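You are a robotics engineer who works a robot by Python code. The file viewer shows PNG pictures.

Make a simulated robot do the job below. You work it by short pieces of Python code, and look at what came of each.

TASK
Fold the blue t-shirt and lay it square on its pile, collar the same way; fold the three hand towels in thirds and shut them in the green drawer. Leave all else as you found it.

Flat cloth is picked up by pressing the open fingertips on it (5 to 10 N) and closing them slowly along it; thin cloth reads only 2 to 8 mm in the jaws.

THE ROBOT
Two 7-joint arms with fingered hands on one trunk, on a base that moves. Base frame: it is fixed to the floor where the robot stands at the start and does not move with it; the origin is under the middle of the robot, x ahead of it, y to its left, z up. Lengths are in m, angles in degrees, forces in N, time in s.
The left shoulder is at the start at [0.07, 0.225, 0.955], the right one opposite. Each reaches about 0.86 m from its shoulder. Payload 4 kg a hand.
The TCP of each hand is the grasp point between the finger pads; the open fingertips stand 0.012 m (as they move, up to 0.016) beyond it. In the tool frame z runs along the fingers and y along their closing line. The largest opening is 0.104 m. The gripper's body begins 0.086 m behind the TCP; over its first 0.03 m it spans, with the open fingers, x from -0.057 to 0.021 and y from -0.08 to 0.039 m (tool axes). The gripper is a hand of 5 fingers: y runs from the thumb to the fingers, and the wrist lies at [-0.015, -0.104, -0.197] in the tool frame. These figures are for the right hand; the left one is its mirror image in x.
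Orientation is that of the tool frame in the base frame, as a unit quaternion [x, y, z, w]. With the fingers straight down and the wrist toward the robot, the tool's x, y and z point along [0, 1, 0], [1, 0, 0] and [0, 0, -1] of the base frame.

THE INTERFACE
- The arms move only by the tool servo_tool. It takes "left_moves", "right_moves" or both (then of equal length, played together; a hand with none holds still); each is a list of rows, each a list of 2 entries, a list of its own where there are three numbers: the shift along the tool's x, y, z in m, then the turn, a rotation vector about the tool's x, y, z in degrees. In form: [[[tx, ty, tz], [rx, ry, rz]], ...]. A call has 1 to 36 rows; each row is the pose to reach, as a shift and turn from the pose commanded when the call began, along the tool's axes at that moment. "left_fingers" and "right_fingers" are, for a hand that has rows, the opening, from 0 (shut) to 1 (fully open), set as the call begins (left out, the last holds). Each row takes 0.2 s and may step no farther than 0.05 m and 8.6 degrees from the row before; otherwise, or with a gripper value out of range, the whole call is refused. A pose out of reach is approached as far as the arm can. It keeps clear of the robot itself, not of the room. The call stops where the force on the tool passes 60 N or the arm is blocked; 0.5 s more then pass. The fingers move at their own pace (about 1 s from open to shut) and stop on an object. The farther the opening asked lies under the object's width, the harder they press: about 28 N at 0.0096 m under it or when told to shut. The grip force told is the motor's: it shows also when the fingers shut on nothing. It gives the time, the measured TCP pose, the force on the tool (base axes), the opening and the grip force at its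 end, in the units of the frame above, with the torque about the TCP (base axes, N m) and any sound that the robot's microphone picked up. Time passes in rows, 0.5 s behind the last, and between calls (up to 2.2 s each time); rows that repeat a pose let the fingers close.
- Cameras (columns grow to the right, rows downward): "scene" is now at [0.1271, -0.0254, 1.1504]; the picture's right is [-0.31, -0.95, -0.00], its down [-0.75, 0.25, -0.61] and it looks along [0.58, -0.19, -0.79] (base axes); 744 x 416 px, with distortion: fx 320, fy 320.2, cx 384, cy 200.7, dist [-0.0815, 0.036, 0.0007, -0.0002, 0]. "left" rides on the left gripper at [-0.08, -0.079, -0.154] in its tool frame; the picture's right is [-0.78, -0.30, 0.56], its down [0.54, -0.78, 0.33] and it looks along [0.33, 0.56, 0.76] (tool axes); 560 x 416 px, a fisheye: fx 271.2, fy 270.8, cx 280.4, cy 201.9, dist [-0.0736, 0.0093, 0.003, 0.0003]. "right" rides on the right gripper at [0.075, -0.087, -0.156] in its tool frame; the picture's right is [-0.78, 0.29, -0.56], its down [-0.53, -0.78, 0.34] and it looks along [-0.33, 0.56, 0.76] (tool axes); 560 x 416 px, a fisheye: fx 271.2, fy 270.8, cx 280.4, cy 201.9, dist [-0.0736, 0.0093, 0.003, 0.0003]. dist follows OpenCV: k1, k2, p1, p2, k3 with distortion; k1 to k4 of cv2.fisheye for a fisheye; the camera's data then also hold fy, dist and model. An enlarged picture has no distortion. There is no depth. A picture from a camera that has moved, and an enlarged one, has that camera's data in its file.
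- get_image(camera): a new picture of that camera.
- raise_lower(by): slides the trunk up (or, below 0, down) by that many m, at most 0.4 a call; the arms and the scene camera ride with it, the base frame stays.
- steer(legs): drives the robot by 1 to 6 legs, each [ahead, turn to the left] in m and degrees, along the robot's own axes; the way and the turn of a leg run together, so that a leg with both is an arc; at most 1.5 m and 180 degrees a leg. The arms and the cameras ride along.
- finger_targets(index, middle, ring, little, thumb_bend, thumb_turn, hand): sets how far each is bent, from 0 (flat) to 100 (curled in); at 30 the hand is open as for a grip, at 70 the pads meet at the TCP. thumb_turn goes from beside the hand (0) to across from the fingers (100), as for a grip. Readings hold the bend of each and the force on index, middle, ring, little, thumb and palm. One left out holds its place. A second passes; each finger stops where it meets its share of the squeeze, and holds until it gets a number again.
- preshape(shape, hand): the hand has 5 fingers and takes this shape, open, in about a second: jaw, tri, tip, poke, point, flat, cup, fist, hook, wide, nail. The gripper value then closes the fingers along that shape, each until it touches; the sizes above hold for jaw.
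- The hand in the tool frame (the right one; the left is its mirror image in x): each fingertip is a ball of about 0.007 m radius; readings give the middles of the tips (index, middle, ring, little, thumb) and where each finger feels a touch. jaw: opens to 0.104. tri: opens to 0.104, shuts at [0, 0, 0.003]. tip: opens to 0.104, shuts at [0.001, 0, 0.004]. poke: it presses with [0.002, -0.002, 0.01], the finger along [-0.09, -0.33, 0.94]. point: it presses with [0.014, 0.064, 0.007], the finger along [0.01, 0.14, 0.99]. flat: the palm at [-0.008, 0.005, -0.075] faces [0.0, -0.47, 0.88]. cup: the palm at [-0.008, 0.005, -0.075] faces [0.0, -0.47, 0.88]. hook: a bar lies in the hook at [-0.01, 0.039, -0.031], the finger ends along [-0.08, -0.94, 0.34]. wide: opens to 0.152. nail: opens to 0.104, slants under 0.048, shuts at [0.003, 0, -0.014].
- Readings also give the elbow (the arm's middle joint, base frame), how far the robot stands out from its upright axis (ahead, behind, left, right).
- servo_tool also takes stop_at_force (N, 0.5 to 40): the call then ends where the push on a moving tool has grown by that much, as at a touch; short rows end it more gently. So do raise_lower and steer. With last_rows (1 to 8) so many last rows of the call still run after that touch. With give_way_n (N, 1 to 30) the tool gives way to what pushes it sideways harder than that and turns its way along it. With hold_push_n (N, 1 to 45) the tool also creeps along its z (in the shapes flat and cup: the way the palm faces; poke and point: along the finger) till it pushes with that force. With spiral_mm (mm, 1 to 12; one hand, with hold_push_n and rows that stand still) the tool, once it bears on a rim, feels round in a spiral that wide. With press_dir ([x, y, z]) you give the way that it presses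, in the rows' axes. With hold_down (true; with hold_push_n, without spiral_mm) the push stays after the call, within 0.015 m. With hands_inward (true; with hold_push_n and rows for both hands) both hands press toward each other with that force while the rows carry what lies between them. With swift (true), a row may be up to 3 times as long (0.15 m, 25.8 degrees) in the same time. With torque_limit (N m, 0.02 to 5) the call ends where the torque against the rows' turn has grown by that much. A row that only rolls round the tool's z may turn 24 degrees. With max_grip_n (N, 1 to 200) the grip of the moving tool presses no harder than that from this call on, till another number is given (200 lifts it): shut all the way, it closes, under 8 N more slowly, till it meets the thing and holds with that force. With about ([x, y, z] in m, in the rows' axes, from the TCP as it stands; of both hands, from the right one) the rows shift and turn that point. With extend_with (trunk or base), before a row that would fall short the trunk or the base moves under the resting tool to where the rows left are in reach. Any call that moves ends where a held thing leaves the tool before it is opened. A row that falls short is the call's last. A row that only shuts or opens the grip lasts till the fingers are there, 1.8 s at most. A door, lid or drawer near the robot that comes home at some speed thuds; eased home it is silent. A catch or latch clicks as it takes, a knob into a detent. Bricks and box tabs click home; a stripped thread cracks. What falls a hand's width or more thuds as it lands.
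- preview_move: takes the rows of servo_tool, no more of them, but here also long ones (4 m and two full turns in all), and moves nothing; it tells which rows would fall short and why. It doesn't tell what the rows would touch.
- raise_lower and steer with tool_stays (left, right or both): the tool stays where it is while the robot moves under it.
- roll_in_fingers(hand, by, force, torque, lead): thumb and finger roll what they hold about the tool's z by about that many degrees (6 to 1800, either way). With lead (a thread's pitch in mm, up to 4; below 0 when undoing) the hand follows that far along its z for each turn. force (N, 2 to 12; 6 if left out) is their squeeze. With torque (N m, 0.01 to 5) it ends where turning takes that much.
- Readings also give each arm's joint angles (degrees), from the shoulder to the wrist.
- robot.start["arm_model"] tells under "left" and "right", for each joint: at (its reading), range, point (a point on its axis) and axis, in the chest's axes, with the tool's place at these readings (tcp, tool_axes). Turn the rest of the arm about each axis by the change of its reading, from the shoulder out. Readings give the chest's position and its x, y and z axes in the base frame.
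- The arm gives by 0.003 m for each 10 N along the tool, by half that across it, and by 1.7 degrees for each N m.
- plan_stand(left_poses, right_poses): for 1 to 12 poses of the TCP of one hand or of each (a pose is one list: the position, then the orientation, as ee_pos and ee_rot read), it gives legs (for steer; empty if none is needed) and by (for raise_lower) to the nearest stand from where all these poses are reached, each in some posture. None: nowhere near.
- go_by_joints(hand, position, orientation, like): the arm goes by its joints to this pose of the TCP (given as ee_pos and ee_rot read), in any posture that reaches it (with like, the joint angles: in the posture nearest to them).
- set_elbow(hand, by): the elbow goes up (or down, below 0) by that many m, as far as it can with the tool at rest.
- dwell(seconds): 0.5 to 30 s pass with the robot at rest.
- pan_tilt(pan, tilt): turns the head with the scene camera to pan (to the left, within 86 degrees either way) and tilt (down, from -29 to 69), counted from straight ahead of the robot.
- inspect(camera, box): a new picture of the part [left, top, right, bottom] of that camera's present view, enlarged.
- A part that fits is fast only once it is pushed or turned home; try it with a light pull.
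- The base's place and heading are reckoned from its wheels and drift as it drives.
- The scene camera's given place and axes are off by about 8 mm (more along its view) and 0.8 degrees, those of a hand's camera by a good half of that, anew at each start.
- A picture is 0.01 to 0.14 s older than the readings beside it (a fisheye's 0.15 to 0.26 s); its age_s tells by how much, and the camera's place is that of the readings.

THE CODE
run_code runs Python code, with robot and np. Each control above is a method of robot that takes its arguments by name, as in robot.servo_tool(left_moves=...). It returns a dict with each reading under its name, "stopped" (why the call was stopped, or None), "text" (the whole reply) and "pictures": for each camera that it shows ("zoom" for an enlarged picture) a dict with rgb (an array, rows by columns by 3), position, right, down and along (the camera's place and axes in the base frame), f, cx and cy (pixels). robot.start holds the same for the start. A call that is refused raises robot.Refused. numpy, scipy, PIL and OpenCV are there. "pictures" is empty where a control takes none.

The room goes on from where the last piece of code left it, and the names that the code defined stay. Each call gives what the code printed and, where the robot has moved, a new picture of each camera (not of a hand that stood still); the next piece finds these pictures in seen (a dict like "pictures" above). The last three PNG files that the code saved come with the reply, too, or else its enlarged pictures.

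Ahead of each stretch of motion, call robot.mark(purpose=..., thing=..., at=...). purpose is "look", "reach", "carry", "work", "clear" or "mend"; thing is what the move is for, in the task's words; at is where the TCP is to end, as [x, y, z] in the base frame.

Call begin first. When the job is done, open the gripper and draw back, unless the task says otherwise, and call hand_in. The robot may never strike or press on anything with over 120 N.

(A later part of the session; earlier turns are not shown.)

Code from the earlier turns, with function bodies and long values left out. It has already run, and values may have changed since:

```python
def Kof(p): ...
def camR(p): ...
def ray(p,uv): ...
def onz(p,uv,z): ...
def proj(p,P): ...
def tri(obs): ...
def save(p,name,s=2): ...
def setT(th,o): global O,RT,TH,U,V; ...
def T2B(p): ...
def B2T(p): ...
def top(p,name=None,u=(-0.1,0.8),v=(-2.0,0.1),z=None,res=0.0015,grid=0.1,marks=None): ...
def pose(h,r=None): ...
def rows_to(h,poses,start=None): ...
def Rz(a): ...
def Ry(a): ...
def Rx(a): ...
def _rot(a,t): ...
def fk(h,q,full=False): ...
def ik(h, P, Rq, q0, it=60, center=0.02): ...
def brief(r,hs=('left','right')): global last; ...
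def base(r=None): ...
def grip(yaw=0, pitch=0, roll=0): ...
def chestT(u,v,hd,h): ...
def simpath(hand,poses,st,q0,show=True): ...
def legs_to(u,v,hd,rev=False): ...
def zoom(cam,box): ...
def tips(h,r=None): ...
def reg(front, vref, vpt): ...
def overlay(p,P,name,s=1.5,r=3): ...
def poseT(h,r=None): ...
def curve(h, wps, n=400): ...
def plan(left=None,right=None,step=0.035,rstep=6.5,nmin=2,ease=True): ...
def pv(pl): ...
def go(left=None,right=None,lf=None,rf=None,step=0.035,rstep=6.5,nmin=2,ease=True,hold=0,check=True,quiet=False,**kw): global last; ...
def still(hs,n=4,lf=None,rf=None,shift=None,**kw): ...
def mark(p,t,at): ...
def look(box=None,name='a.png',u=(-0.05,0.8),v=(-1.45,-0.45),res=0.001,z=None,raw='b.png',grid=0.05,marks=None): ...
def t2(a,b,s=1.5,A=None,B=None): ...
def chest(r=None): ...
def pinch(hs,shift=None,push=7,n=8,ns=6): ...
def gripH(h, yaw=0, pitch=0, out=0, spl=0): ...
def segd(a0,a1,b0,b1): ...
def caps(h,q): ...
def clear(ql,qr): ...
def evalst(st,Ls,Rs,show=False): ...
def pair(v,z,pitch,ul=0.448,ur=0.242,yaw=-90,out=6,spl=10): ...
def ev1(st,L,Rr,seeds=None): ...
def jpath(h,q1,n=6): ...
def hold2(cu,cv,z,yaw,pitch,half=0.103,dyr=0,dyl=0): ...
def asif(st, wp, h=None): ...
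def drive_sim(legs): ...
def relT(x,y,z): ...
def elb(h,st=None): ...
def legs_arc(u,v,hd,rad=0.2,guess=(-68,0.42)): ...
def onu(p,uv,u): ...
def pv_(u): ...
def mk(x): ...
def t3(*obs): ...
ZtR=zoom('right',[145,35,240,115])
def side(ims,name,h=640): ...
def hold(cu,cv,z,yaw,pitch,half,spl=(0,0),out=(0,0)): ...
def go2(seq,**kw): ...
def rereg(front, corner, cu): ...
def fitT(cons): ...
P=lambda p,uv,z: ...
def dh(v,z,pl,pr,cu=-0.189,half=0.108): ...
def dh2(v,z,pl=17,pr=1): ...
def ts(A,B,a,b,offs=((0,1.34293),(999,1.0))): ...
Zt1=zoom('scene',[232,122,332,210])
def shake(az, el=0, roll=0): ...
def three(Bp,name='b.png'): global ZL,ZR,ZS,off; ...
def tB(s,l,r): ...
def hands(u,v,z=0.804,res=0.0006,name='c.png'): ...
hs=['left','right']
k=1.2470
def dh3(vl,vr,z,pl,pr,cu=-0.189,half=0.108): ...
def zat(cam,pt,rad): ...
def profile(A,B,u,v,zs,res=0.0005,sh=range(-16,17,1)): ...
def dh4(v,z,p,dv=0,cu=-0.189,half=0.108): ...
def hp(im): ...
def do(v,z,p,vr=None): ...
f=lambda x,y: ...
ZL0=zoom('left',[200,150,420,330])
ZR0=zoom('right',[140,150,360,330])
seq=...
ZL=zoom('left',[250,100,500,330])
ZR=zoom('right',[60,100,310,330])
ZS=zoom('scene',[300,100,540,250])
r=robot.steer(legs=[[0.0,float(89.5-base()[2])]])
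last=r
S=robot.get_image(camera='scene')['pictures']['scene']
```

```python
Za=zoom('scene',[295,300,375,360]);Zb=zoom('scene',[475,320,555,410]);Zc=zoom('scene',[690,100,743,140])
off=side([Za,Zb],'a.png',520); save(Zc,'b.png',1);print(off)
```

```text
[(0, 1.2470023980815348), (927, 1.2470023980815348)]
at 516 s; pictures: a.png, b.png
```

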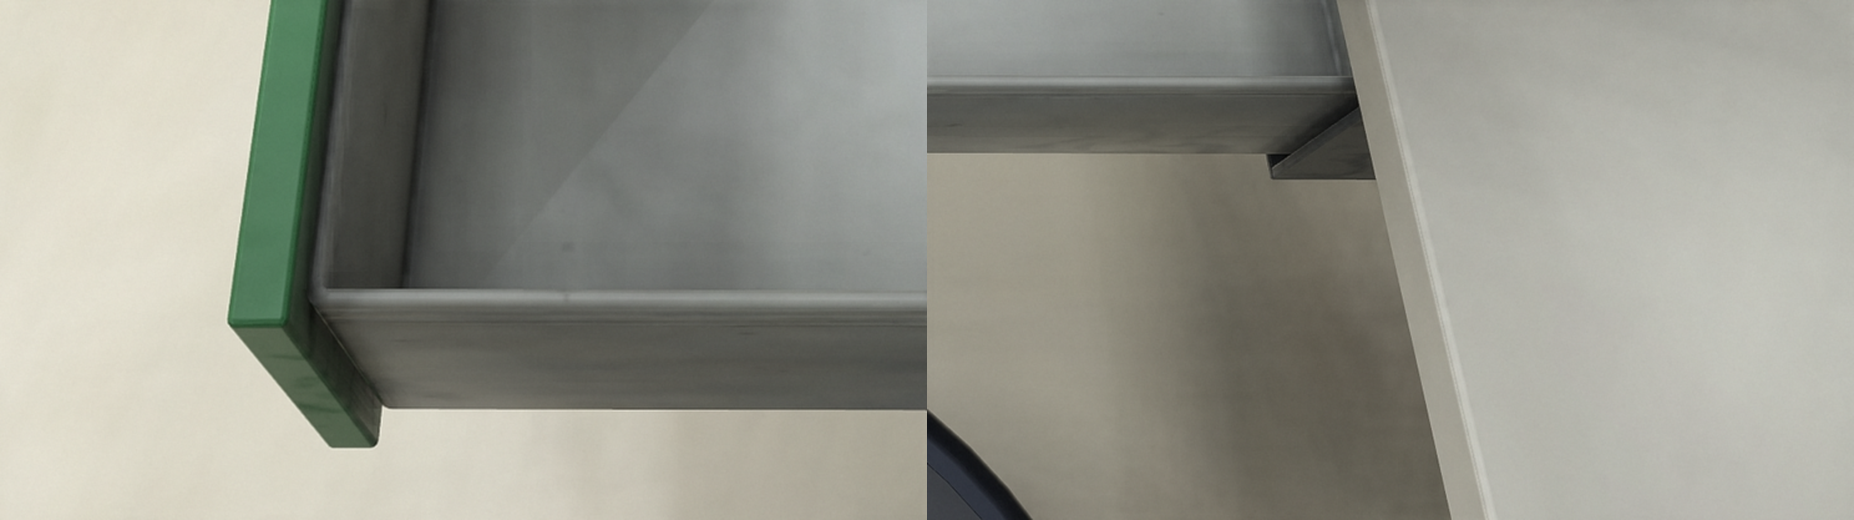

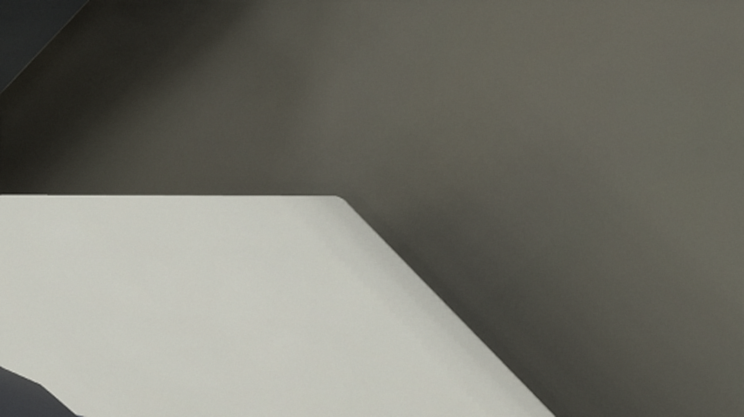

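```python
c1=P(Zc,(343,196),0.8); e1=P(Zb,((1487-927)/k,515/k),0.8); e0=P(S,(871/1.8,348/1.8),0.8); r1=P(Za,(313/k,301/k),0.745); r2=P(Zb,((1355-927)/k,86/k),0.745)
print([B2T(x).round(3) for x in (c1,e0,e1,r1,r2)])
fitT([(c1,None,0.0),(e1,0.001,None),(e0,0.001,None),(r1,-0.369,-0.596),(r2,None,-0.597)])
print([B2T(x).round(3) for x in (c1,e0,e1,r1,r2)],poseT('left')[0],poseT('right')[0])
mark('carry','orange hand towel',[-0.297,-0.55,0.669])
go2([dh4(-0.385,0.89,2),dh4(-0.398,0.80,-1),dh4(-0.425,0.755,-6),dh4(-0.472,0.712,-12),dh4(-0.518,0.682,-17),dh4(-0.546,0.670,-20)],step=0.02)
ZS=zoom('scene',[280,200,560,360]); save(ZS,'a.png',1.7)
hands((-0.4,0.05),(-0.65,-0.3),z=0.660)
```

```text
[array([ 0.788, -0.052,  0.8  ]), array([ 0.02 , -0.308,  0.8  ]), array([ 0.004, -0.746,  0.8  ]), array([-0.361, -0.601,  0.745]), array([ 0.019, -0.617,  0.745])]
turn -2.31 res [-0.     0.001 -0.001  0.    -0.     0.   ]
base [-0.2339 -0.8723 90.2145]
[array([ 0.757, -0.   ,  0.8  ]), array([ 0.   , -0.288,  0.8  ]), array([ 0.002, -0.726,  0.8  ]), array([-0.369, -0.596,  0.745]), array([ 0.012, -0.597,  0.745])] [-0.3085 -0.3697  0.9853] [-0.0914 -0.3676  0.9851]
t=520.4 stopped=None
left T=[-0.2971 -0.5465  0.6703] F=[1.6 0.4 0.7] w=0.0000 g=27.7 ff=[0.1, 0.1, 0.0, 0.0, 0.0, 0.0] q=[29, 30, -81, 106, 17, -76, 76]
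right T=[-0.0812 -0.5468  0.67  ] F=[ 1.1 -0.2 -0.7] w=0.0000 g=28.4 ff=[0.0, 0.0, 0.0, 0.0, 0.1, 0.1] q=[34, 46, -88, 111, 21, -64, 77]
  | left joints allow a turn about the tool's z of: [220.0, -60.0] | right joints allow a turn about the tool's z of: [110.0, -50.0]
at 520 s; pictures: scene, right, left, a.png, c.png
```

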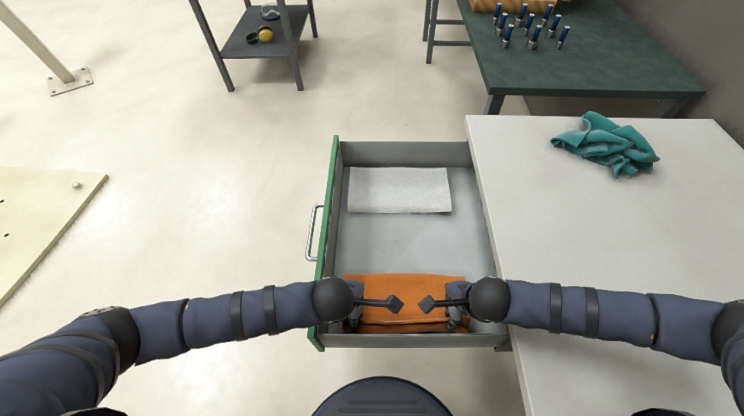

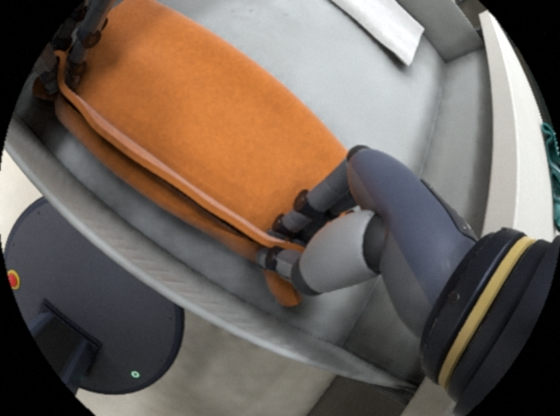

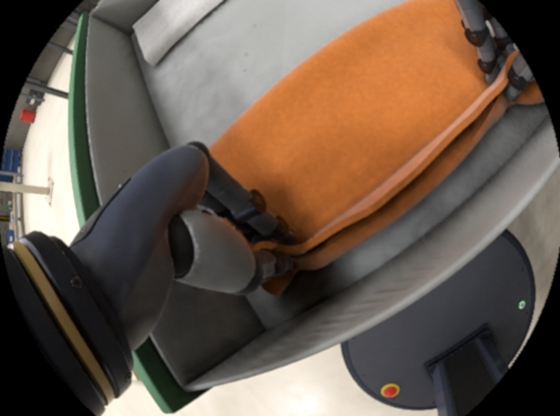

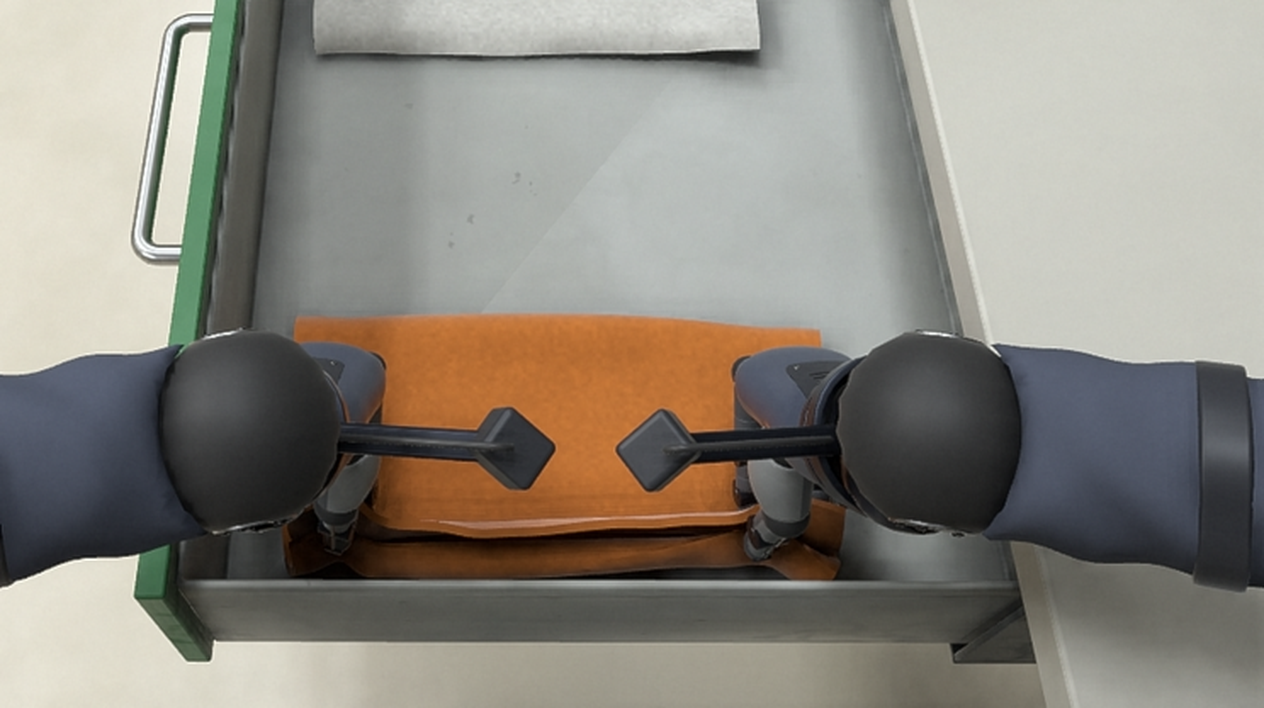

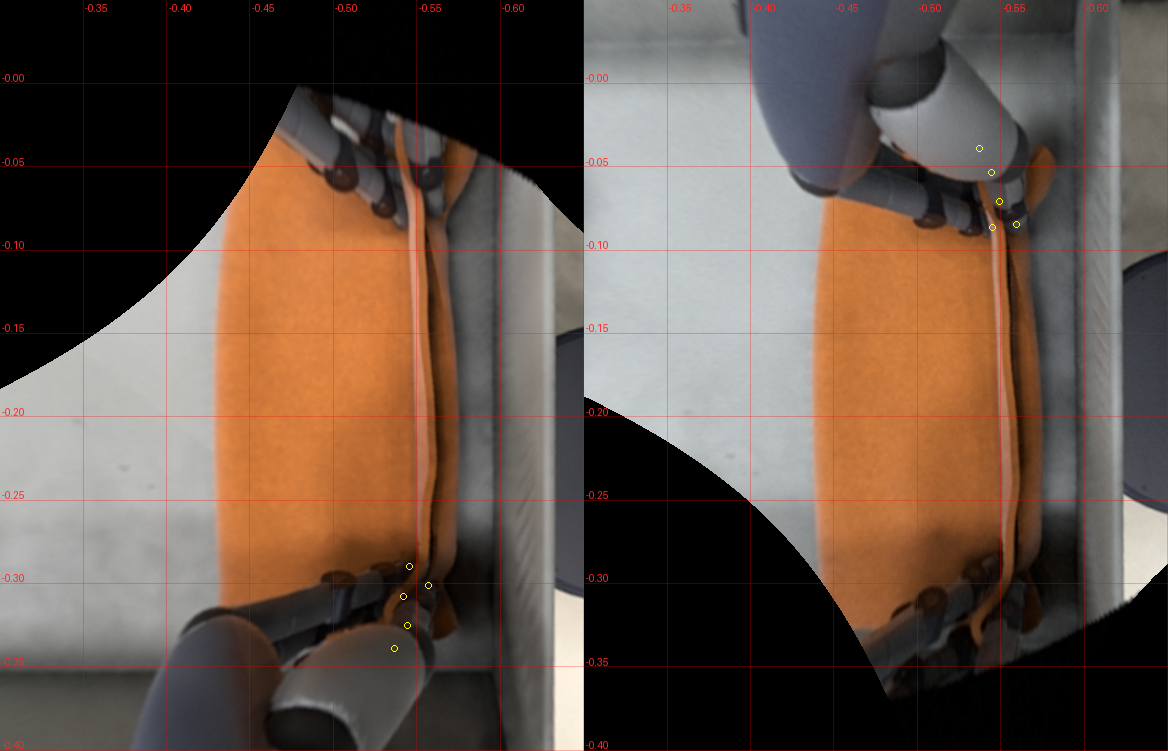

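```python
mark('clear','orange hand towel',[-0.297,-0.5,0.80])
go2([dh4(-0.547,0.674,-20),dh4(-0.549,0.69,-21),dh4(-0.546,0.725,-21),dh4(-0.52,0.775,-17),dh4(-0.48,0.82,-12)],lf=0.25,rf=0.25,step=0.013)
ZS=zoom('scene',[280,200,560,360]); save(ZS,'a.png',1.7)
hands((-0.4,0.05),(-0.65,-0.2),z=0.660)
```

```text
t=524.4 stopped=None
left T=[-0.2968 -0.4795  0.8198] F=[-0.1 -0.   0.3] w=0.0267 g=0.0 ff=[0.0, 0.0, 0.0, 0.0, 0.0, 0.1] q=[42, 32, -73, 121, 26, -92, 73]
right T=[-0.0802 -0.4798  0.8203] F=[-0.6 -1.2 -1. ] w=0.0263 g=0.0 ff=[0.0, 0.1, 0.0, 0.0, 0.0, 0.1] q=[47, 52, -79, 128, 32, -78, 73]
  | left joints allow a turn about the tool's z of: [240.0, -30.0] | right joints allow a turn about the tool's z of: [100.0, -230.0]
at 524 s; pictures: scene, right, left, a.png, c.png
```

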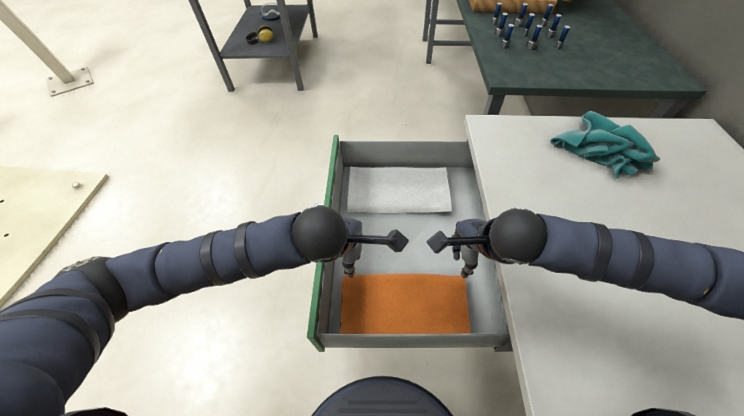

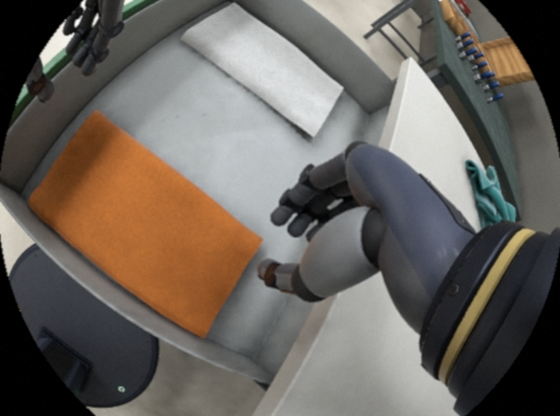

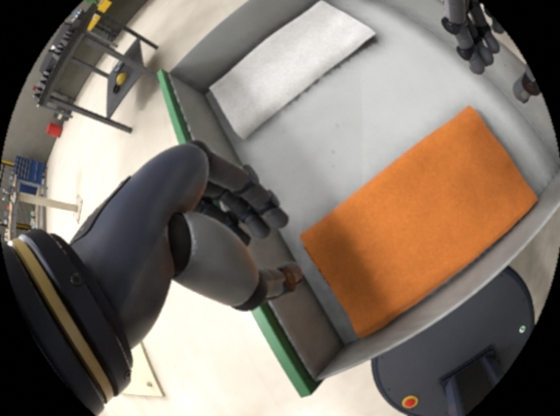

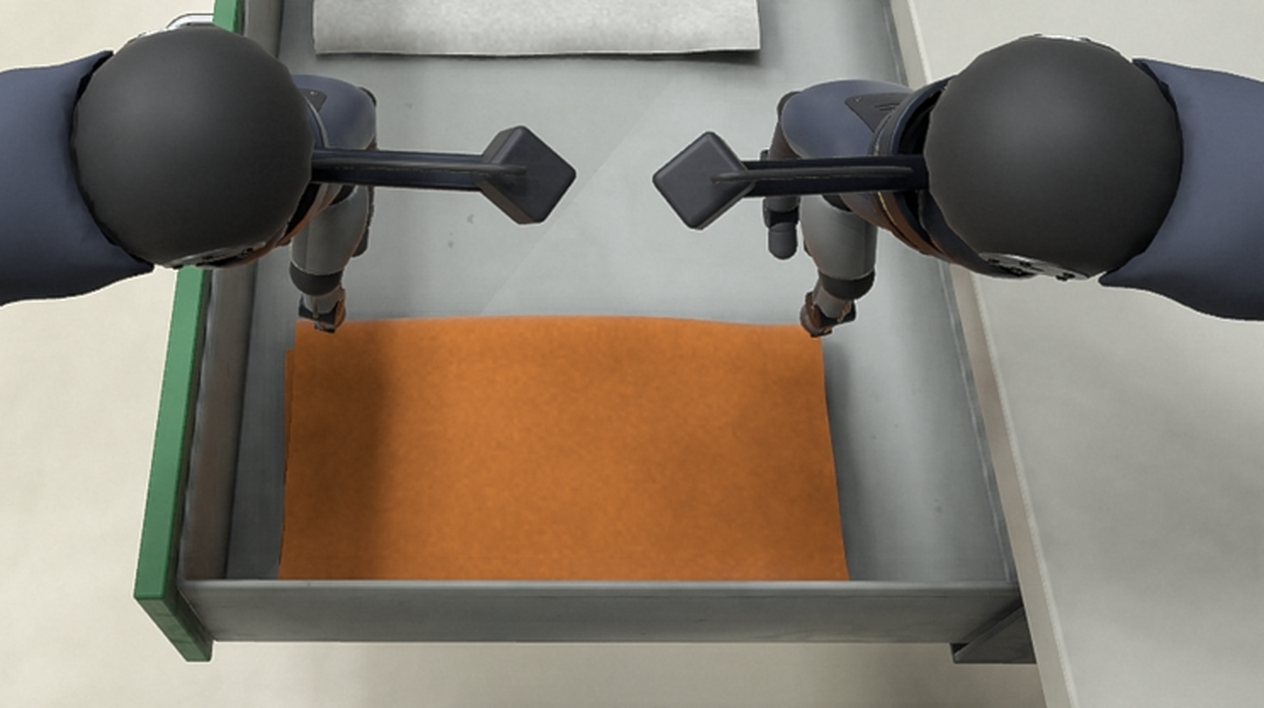

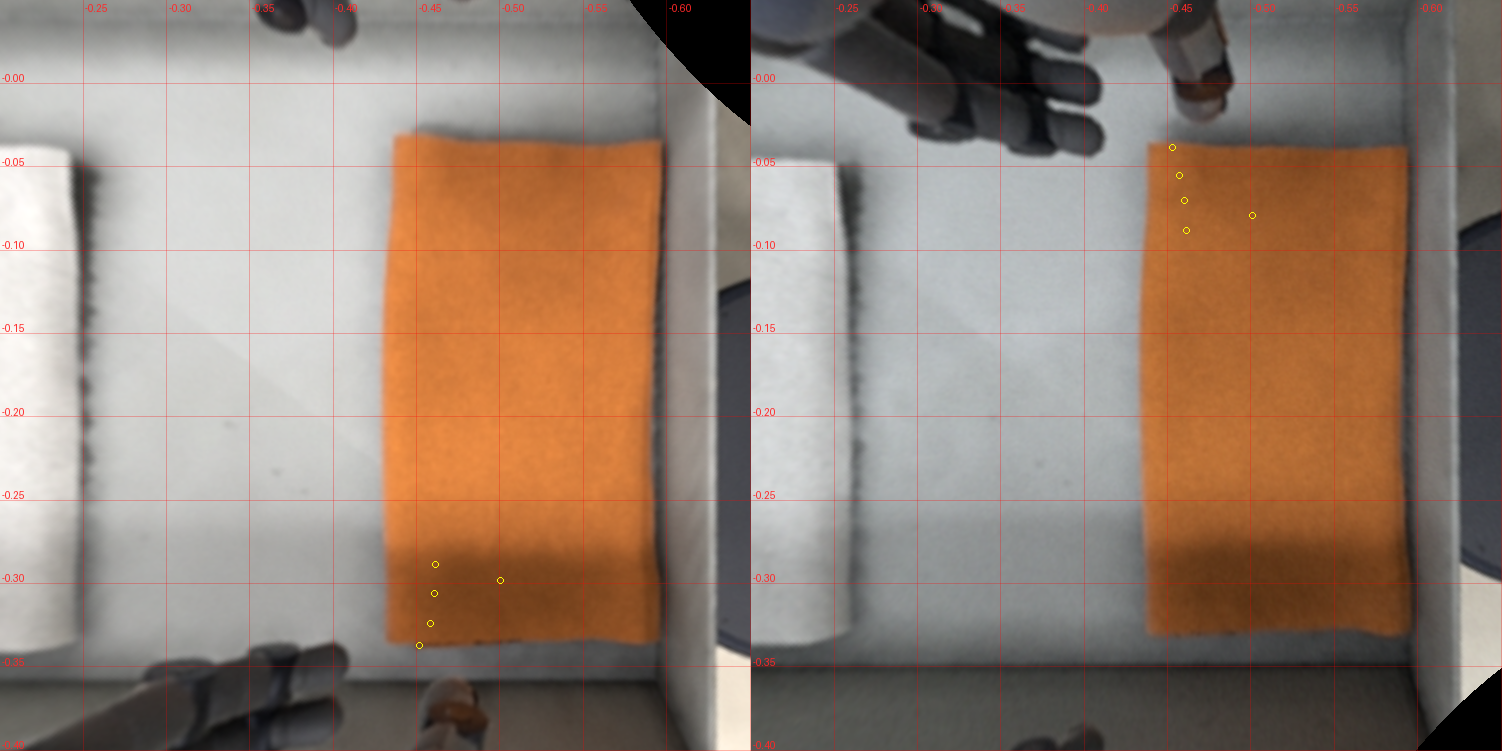

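```python
Zt3=zoom('scene',[590,135,665,185]); save(Zt3,'a.png',1.7)
Zt4=zat('right',[0.34,-0.2,0.82],45); save(Zt4,'b.png',1.6)
b=base(); h=chest()[0][2]-0.9549
for dv in (0,0.06,0.11):
  for yw in (-35,-10,15):
    st=(b[0],b[1]+dv,b[2],h)
    o=simpath('right',[([0.15,-0.4,0.93],grip(50,0)),([0.3,-0.27,0.88],grip(yw+10,2)),([0.345,-0.245,0.815],grip(yw,2))],st,last['right_joint angles'],show=False)
    print(dv,yw,o[-1][0].round(),round(o[-1][1],3))
```

```text
0 -35 [ 69.  29. -70.  16.  38. -88. 115.] 0.038
0 -10 [ 69.  26. -70.   9.  35. -71.  94.] 0.001
0 15 [ 59.  45. -65.  46.  33. -69.  86.] 0.0
0.06 -35 [ 68.  34. -79.  21.  49. -89. 118.] 0.0
0.06 -10 [ 60.  49. -72.  53.  39. -86. 109.] 0.0
0.06 15 [ 52.  58. -66.  67.  35. -73.  94.] 0.0
0.11 -35 [ 66.  50. -85.  51.  56. -95. 131.] 0.0
0.11 -10 [ 55.  59. -72.  69.  41. -88. 116.] 0.0
0.11 15 [ 47.  67. -67.  80.  36. -74. 100.] 0.0
at 524 s; pictures: a.png, b.png
```

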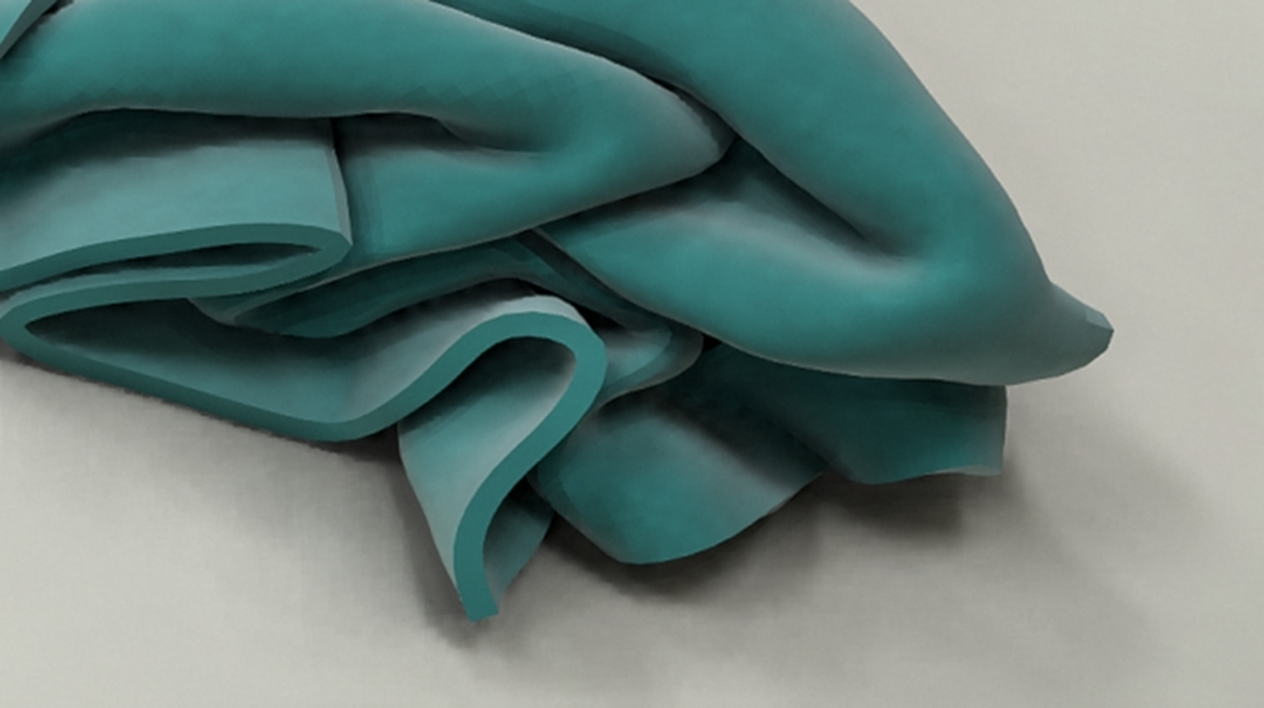

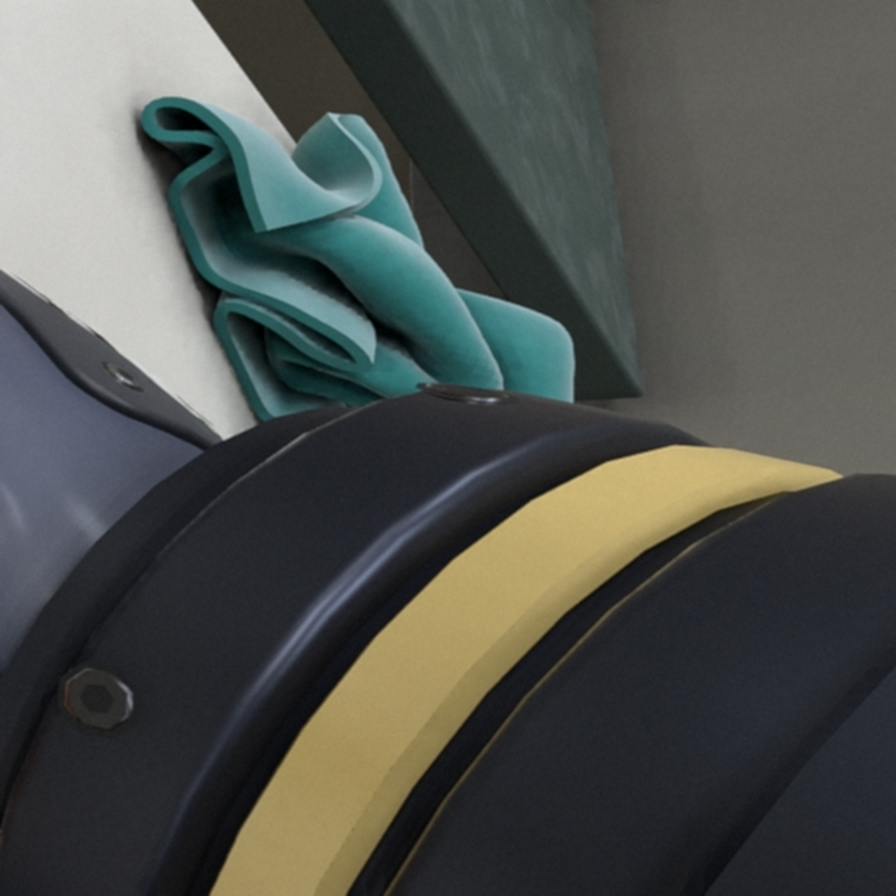

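```python
g=lambda x,y,z:B2T(P(Zt3,(x/1.7,y/1.7),z)).round(3)
print('T2',g(482,618,0.801),g(482,618,0.81),'short edge',g(530,560,0.801),g(552,520,0.801),g(632,562,0.801),g(830,470,0.801))
print('long edge',[g(470,540,z) for z in (0.81,0.82)],[g(560,425,z) for z in (0.82,0.835)],[g(540,320,z) for z in (0.83,0.85)], 'left silhouette',g(402,440,0.802))
side([Zt1,ZtR if 'ZtR' in globals() else Zt1],'a.png',560)
print(B2T(Zt1['position']),B2T(Zt3['position']))
```

```text
T2 [ 0.354 -0.24   0.801] [ 0.345 -0.247  0.81 ] short edge [ 0.369 -0.226  0.801] [ 0.377 -0.216  0.801] [ 0.387 -0.226  0.801] [ 0.435 -0.203  0.801]
long edge [array([ 0.351, -0.229,  0.81 ]), array([ 0.341, -0.238,  0.82 ])] [array([ 0.369, -0.21 ,  0.82 ]), array([ 0.354, -0.224,  0.835])] [array([ 0.367, -0.193,  0.83 ]), array([ 0.346, -0.212,  0.85 ])] left silhouette [ 0.357 -0.197  0.802]
[-0.1573 -0.7806  1.4136] [-0.2365 -0.7464  1.4004]
at 524 s; pictures: a.png
```

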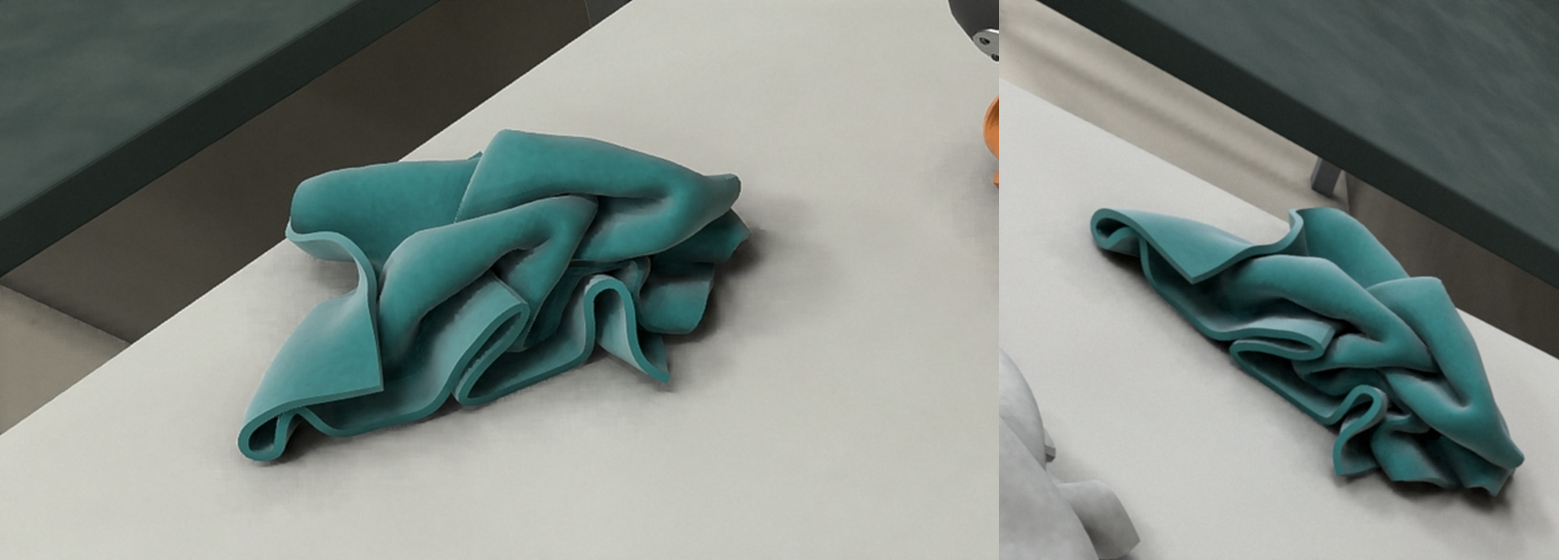

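```python
mark('reach','teal hand towel',[0.355,-0.235,0.815])
r=robot.steer(legs=[[0.09,0.0]]); last=r; print(r['stopped'],base())
st=(*base(),chest()[0][2]-0.9549)
lp=relT(0.50,0.12,1.0)
go([([-0.31,-0.38,0.89],grip(90,-3)),([-0.335,-0.33,0.96],grip(85,8)),(lp,grip(82,15)),(lp,grip(82,15))],
   [([-0.06,-0.385,0.90],grip(82,-6)),([0.12,-0.34,0.945],grip(40,0)),([0.29,-0.268,0.925],grip(-12,2)),([0.345,-0.243,0.885],grip(-25,2))],lf=0.45,rf=0.3,step=0.04,rstep=7.8)
ZR=zat('right',[0.36,-0.22,0.82],75); ZS=zat('scene',[0.35,-0.22,0.83],38); off=side([ZS,ZR],'b.png',620); print(off)
top([ZR],'a.png',u=(0.27,0.47),v=(-0.32,-0.12),res=0.0003,z=0.805,grid=0.025,marks=list(B2T(tips('right'))));
```

```text
None [-0.2362 -0.786  90.2145]
t=529.8 stopped=None
left T=[-0.3576 -0.2878  1.0012] F=[ 1.  -1.   3.2] w=0.0462 g=0.0 ff=[0.0, 0.0, 0.1, 0.1, 0.1, 0.1] q=[55, 45, -61, 134, 25, -88, 64]
right T=[ 0.3448 -0.244   0.8859] F=[ 6.2 -3.6  0.9] w=0.0308 g=0.1 ff=[0.0, 0.1, 0.0, 0.1, 0.0, 0.1] q=[60, 52, -60, 59, 37, -104, 115]
  | left joints allow a turn about the tool's z of: [240.0, -30.0] | right joints allow a turn about the tool's z of: [30.0, -170.0]
[(0, 1.486810551558753), (1106, 1.1071428571428572)]
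at 530 s; pictures: scene, right, left, b.png, a.png
```

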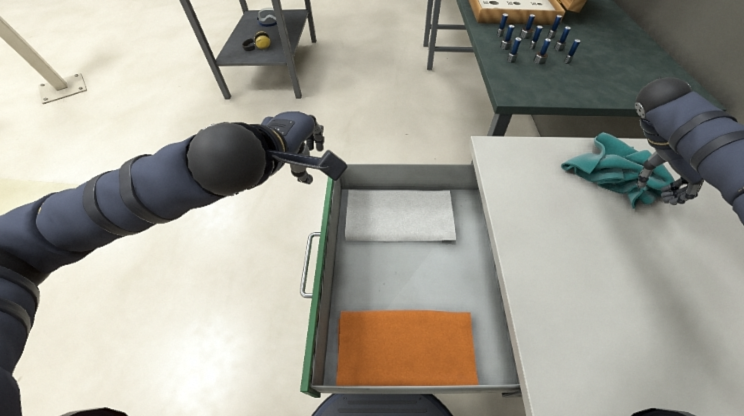

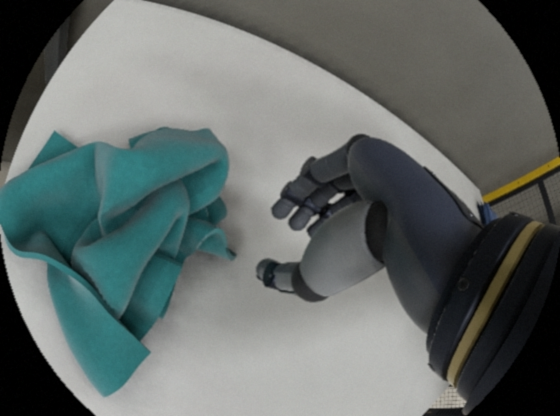

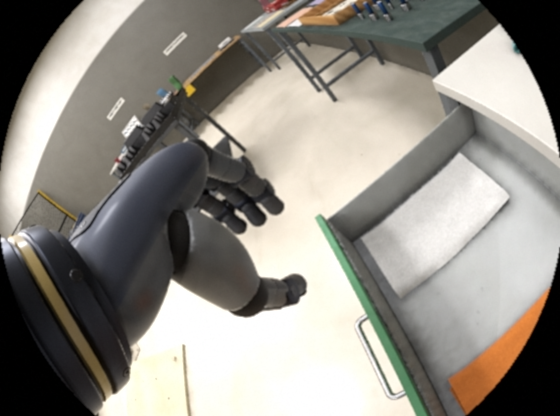

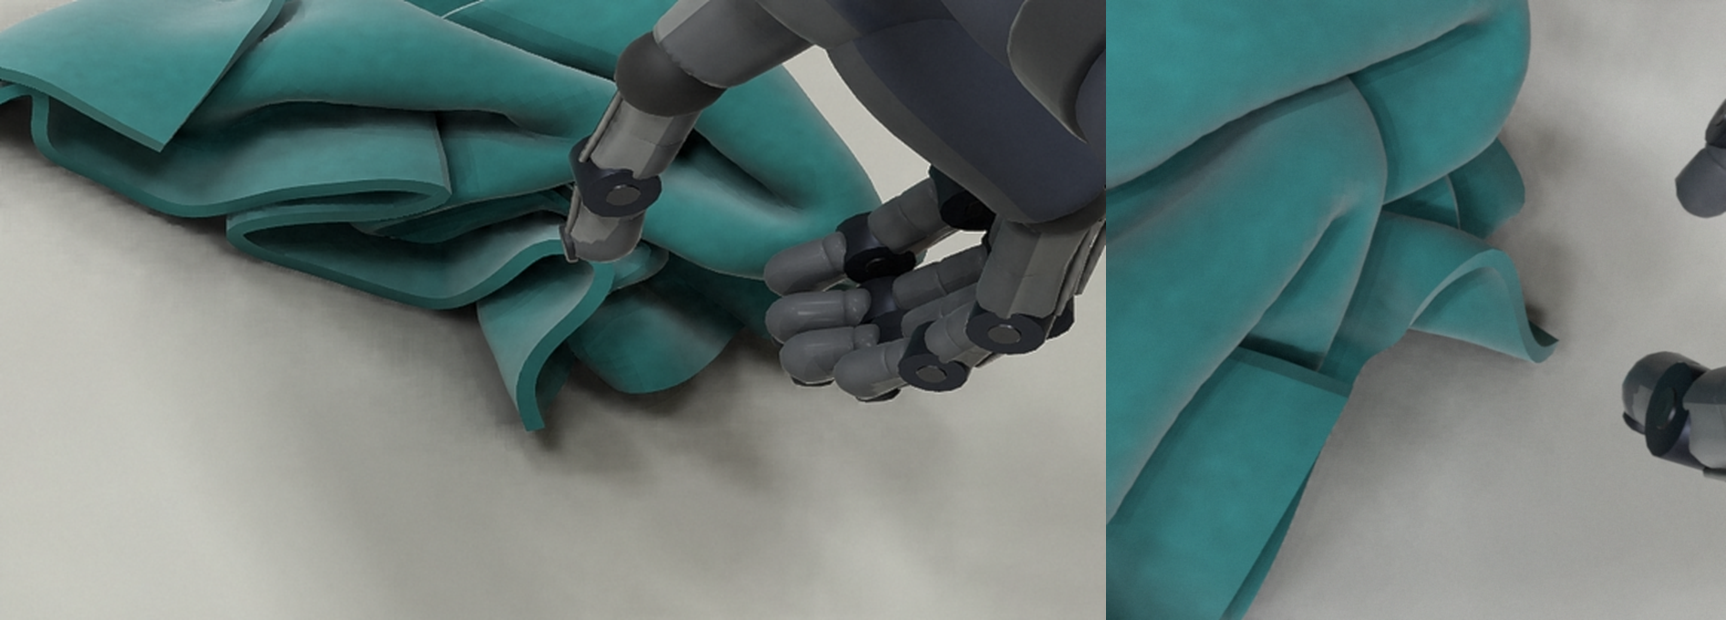

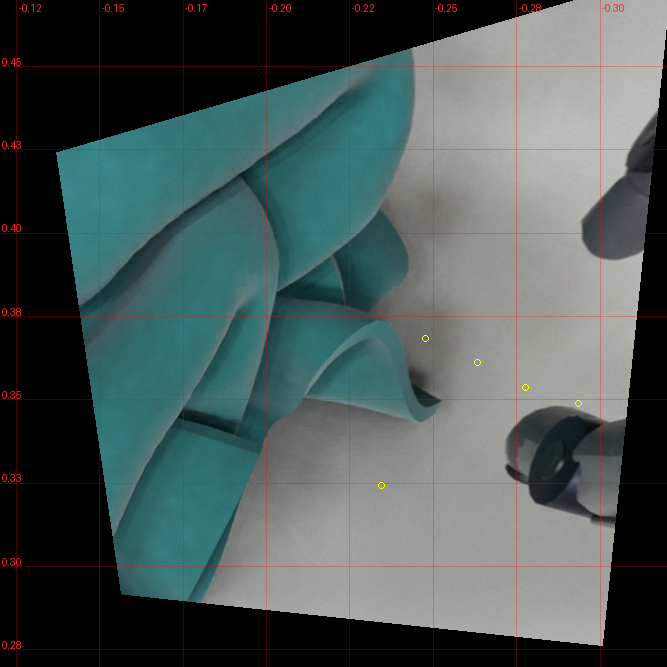

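```python
for nm,a,b in [('T2',(535,431),(1556,342)),('bend',(526,385),(1537,356)),('mid',(565,325),(1520,300)),('arch',(603,270),(1497,255)),('arch top',(570,247),(1470,265)),('T1',(161,149),None),('tab',(640,392),(1524,190))]:
    if b: print(nm,ts(ZS,ZR,a,b,off))
print('index',B2T(tips('right')).round(3))
S=robot.get_image(camera='scene')['pictures']['scene']; print('table corner',B2T(P(S,(471,137),0.8)))
```

```text
T2 (array([ 0.347, -0.248,  0.81 ]), 0.0019)
bend (array([ 0.341, -0.239,  0.819]), 0.0011)
mid (array([ 0.351, -0.227,  0.833]), 0.0023)
arch (array([ 0.358, -0.217,  0.845]), 0.0018)
arch top (array([ 0.353, -0.209,  0.846]), 0.0032)
tab (array([ 0.385, -0.236,  0.812]), 0.0047)
index [[ 0.368 -0.248  0.883]
 [ 0.361 -0.263  0.882]
 [ 0.354 -0.278  0.887]
 [ 0.349 -0.294  0.9  ]
 [ 0.324 -0.234  0.882]]
table corner [ 0.0001 -0.0022  0.8   ]
at 530 s; pictures: none, as the robot has not moved
```

```python
go(None,[([0.347,-0.239,0.85],grip(-22,2)),([0.3495,-0.233,0.815],grip(-22,2))],rf=0.27,step=0.018)
ZR=zoom('right',[205,185,345,325]); ZS=zat('scene',[0.35,-0.23,0.82],25); off=side([ZS,ZR],'b.png',620); print(B2T(tips('right')).round(3))
```

```text
t=531.2 stopped=None
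right T=[ 0.35   -0.233   0.8147] F=[ 4.7 -4.2  1.9] w=0.0287 g=0.1 ff=[0.0, 0.0, 0.0, 0.0, 0.1, 0.0] q=[57, 45, -61, 47, 34, -93, 113]
  | right joints allow a turn about the tool's z of: [20.0, -100.0]
[[ 0.372 -0.235  0.811]
 [ 0.365 -0.251  0.812]
 [ 0.361 -0.266  0.816]
 [ 0.356 -0.282  0.829]
 [ 0.33  -0.225  0.811]]
at 531 s; pictures: scene, right, b.png
```

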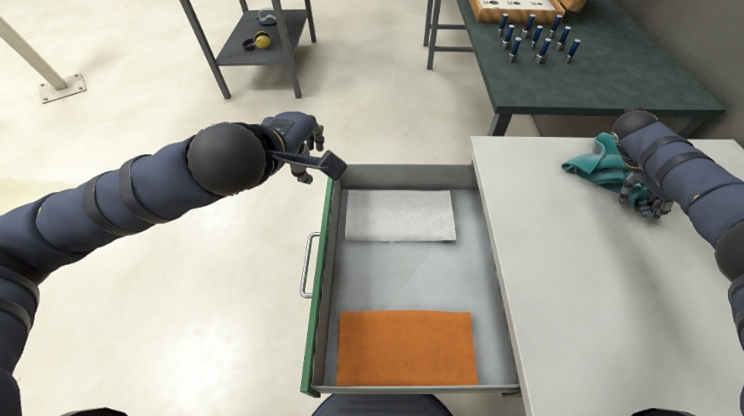

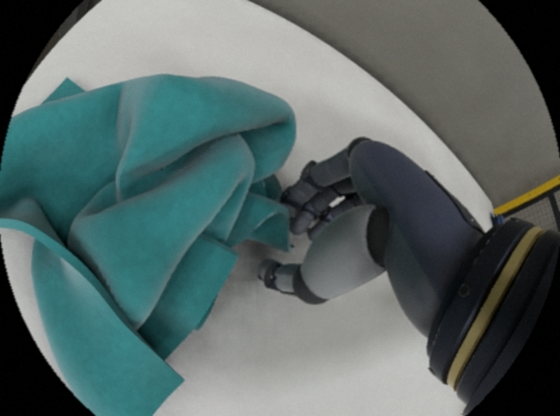

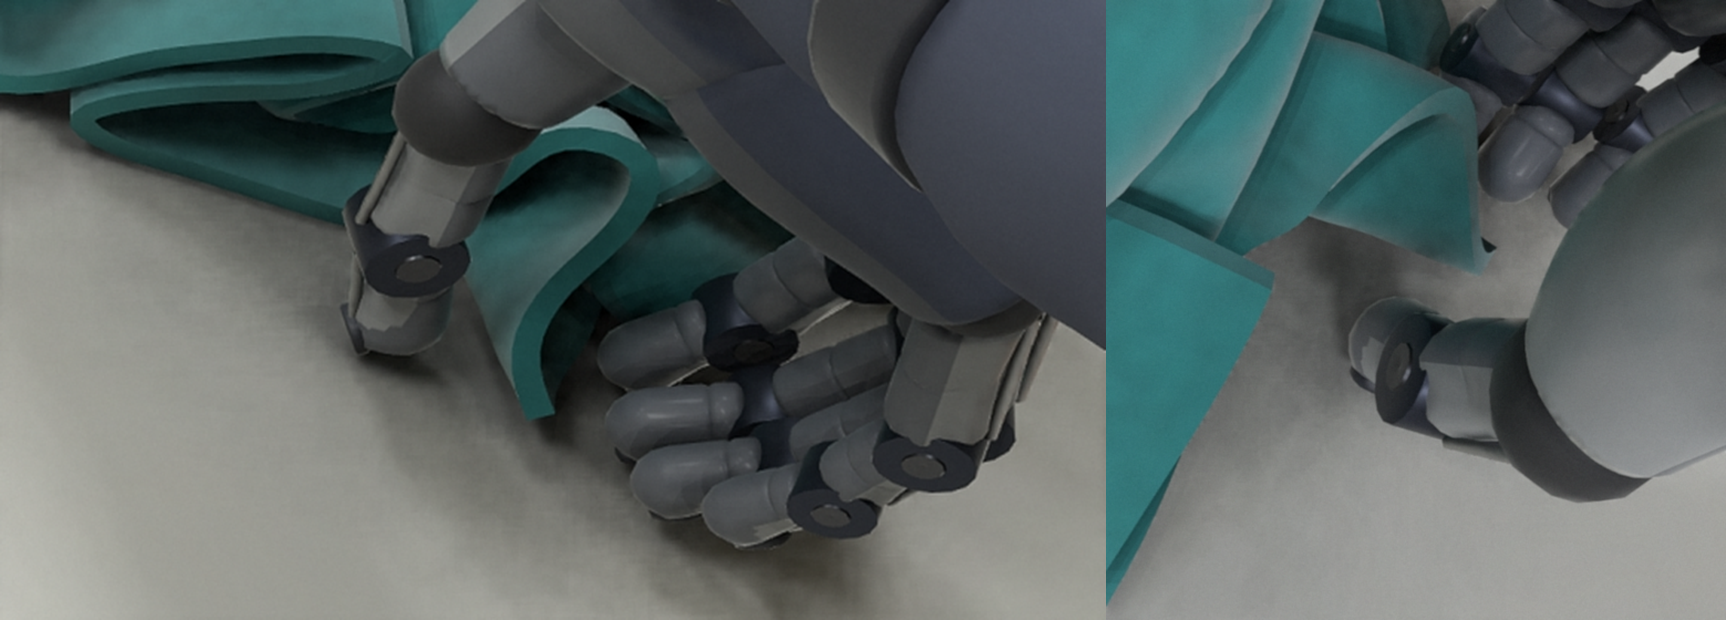

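```python
import inspect as _i
print(poseT('right'), poseT('left'), base())
```

```text
(array([ 0.35  , -0.233 ,  0.8147]), Rotation.from_matrix(array([[-0.0635,  0.9972,  0.0397],
                            [ 0.998 ,  0.0637, -0.0016],
                            [-0.0041,  0.0395, -0.9992]]))) (array([-0.3577, -0.2877,  1.0011]), Rotation.from_matrix(array([[-0.9547, -0.2865, -0.0802],
                            [-0.2975,  0.9213,  0.2505],
                            [ 0.0021,  0.263 , -0.9648]]))) [-0.2361 -0.7862 90.2145]
at 531 s; pictures: none, as the robot has not moved
```

```python
S=robot.get_image(camera='scene')['pictures']['scene']; Rr=robot.get_image(camera='right')['pictures']['right']
side([S,Rr],'a.png',600)
ZS=zat('scene',[0.35,-0.25,0.81],70); ZR=zat('right',[0.35,-0.24,0.81],90)
side([ZS,ZR],'b.png',700)
```

```text
at 531 s; pictures: a.png, b.png
```

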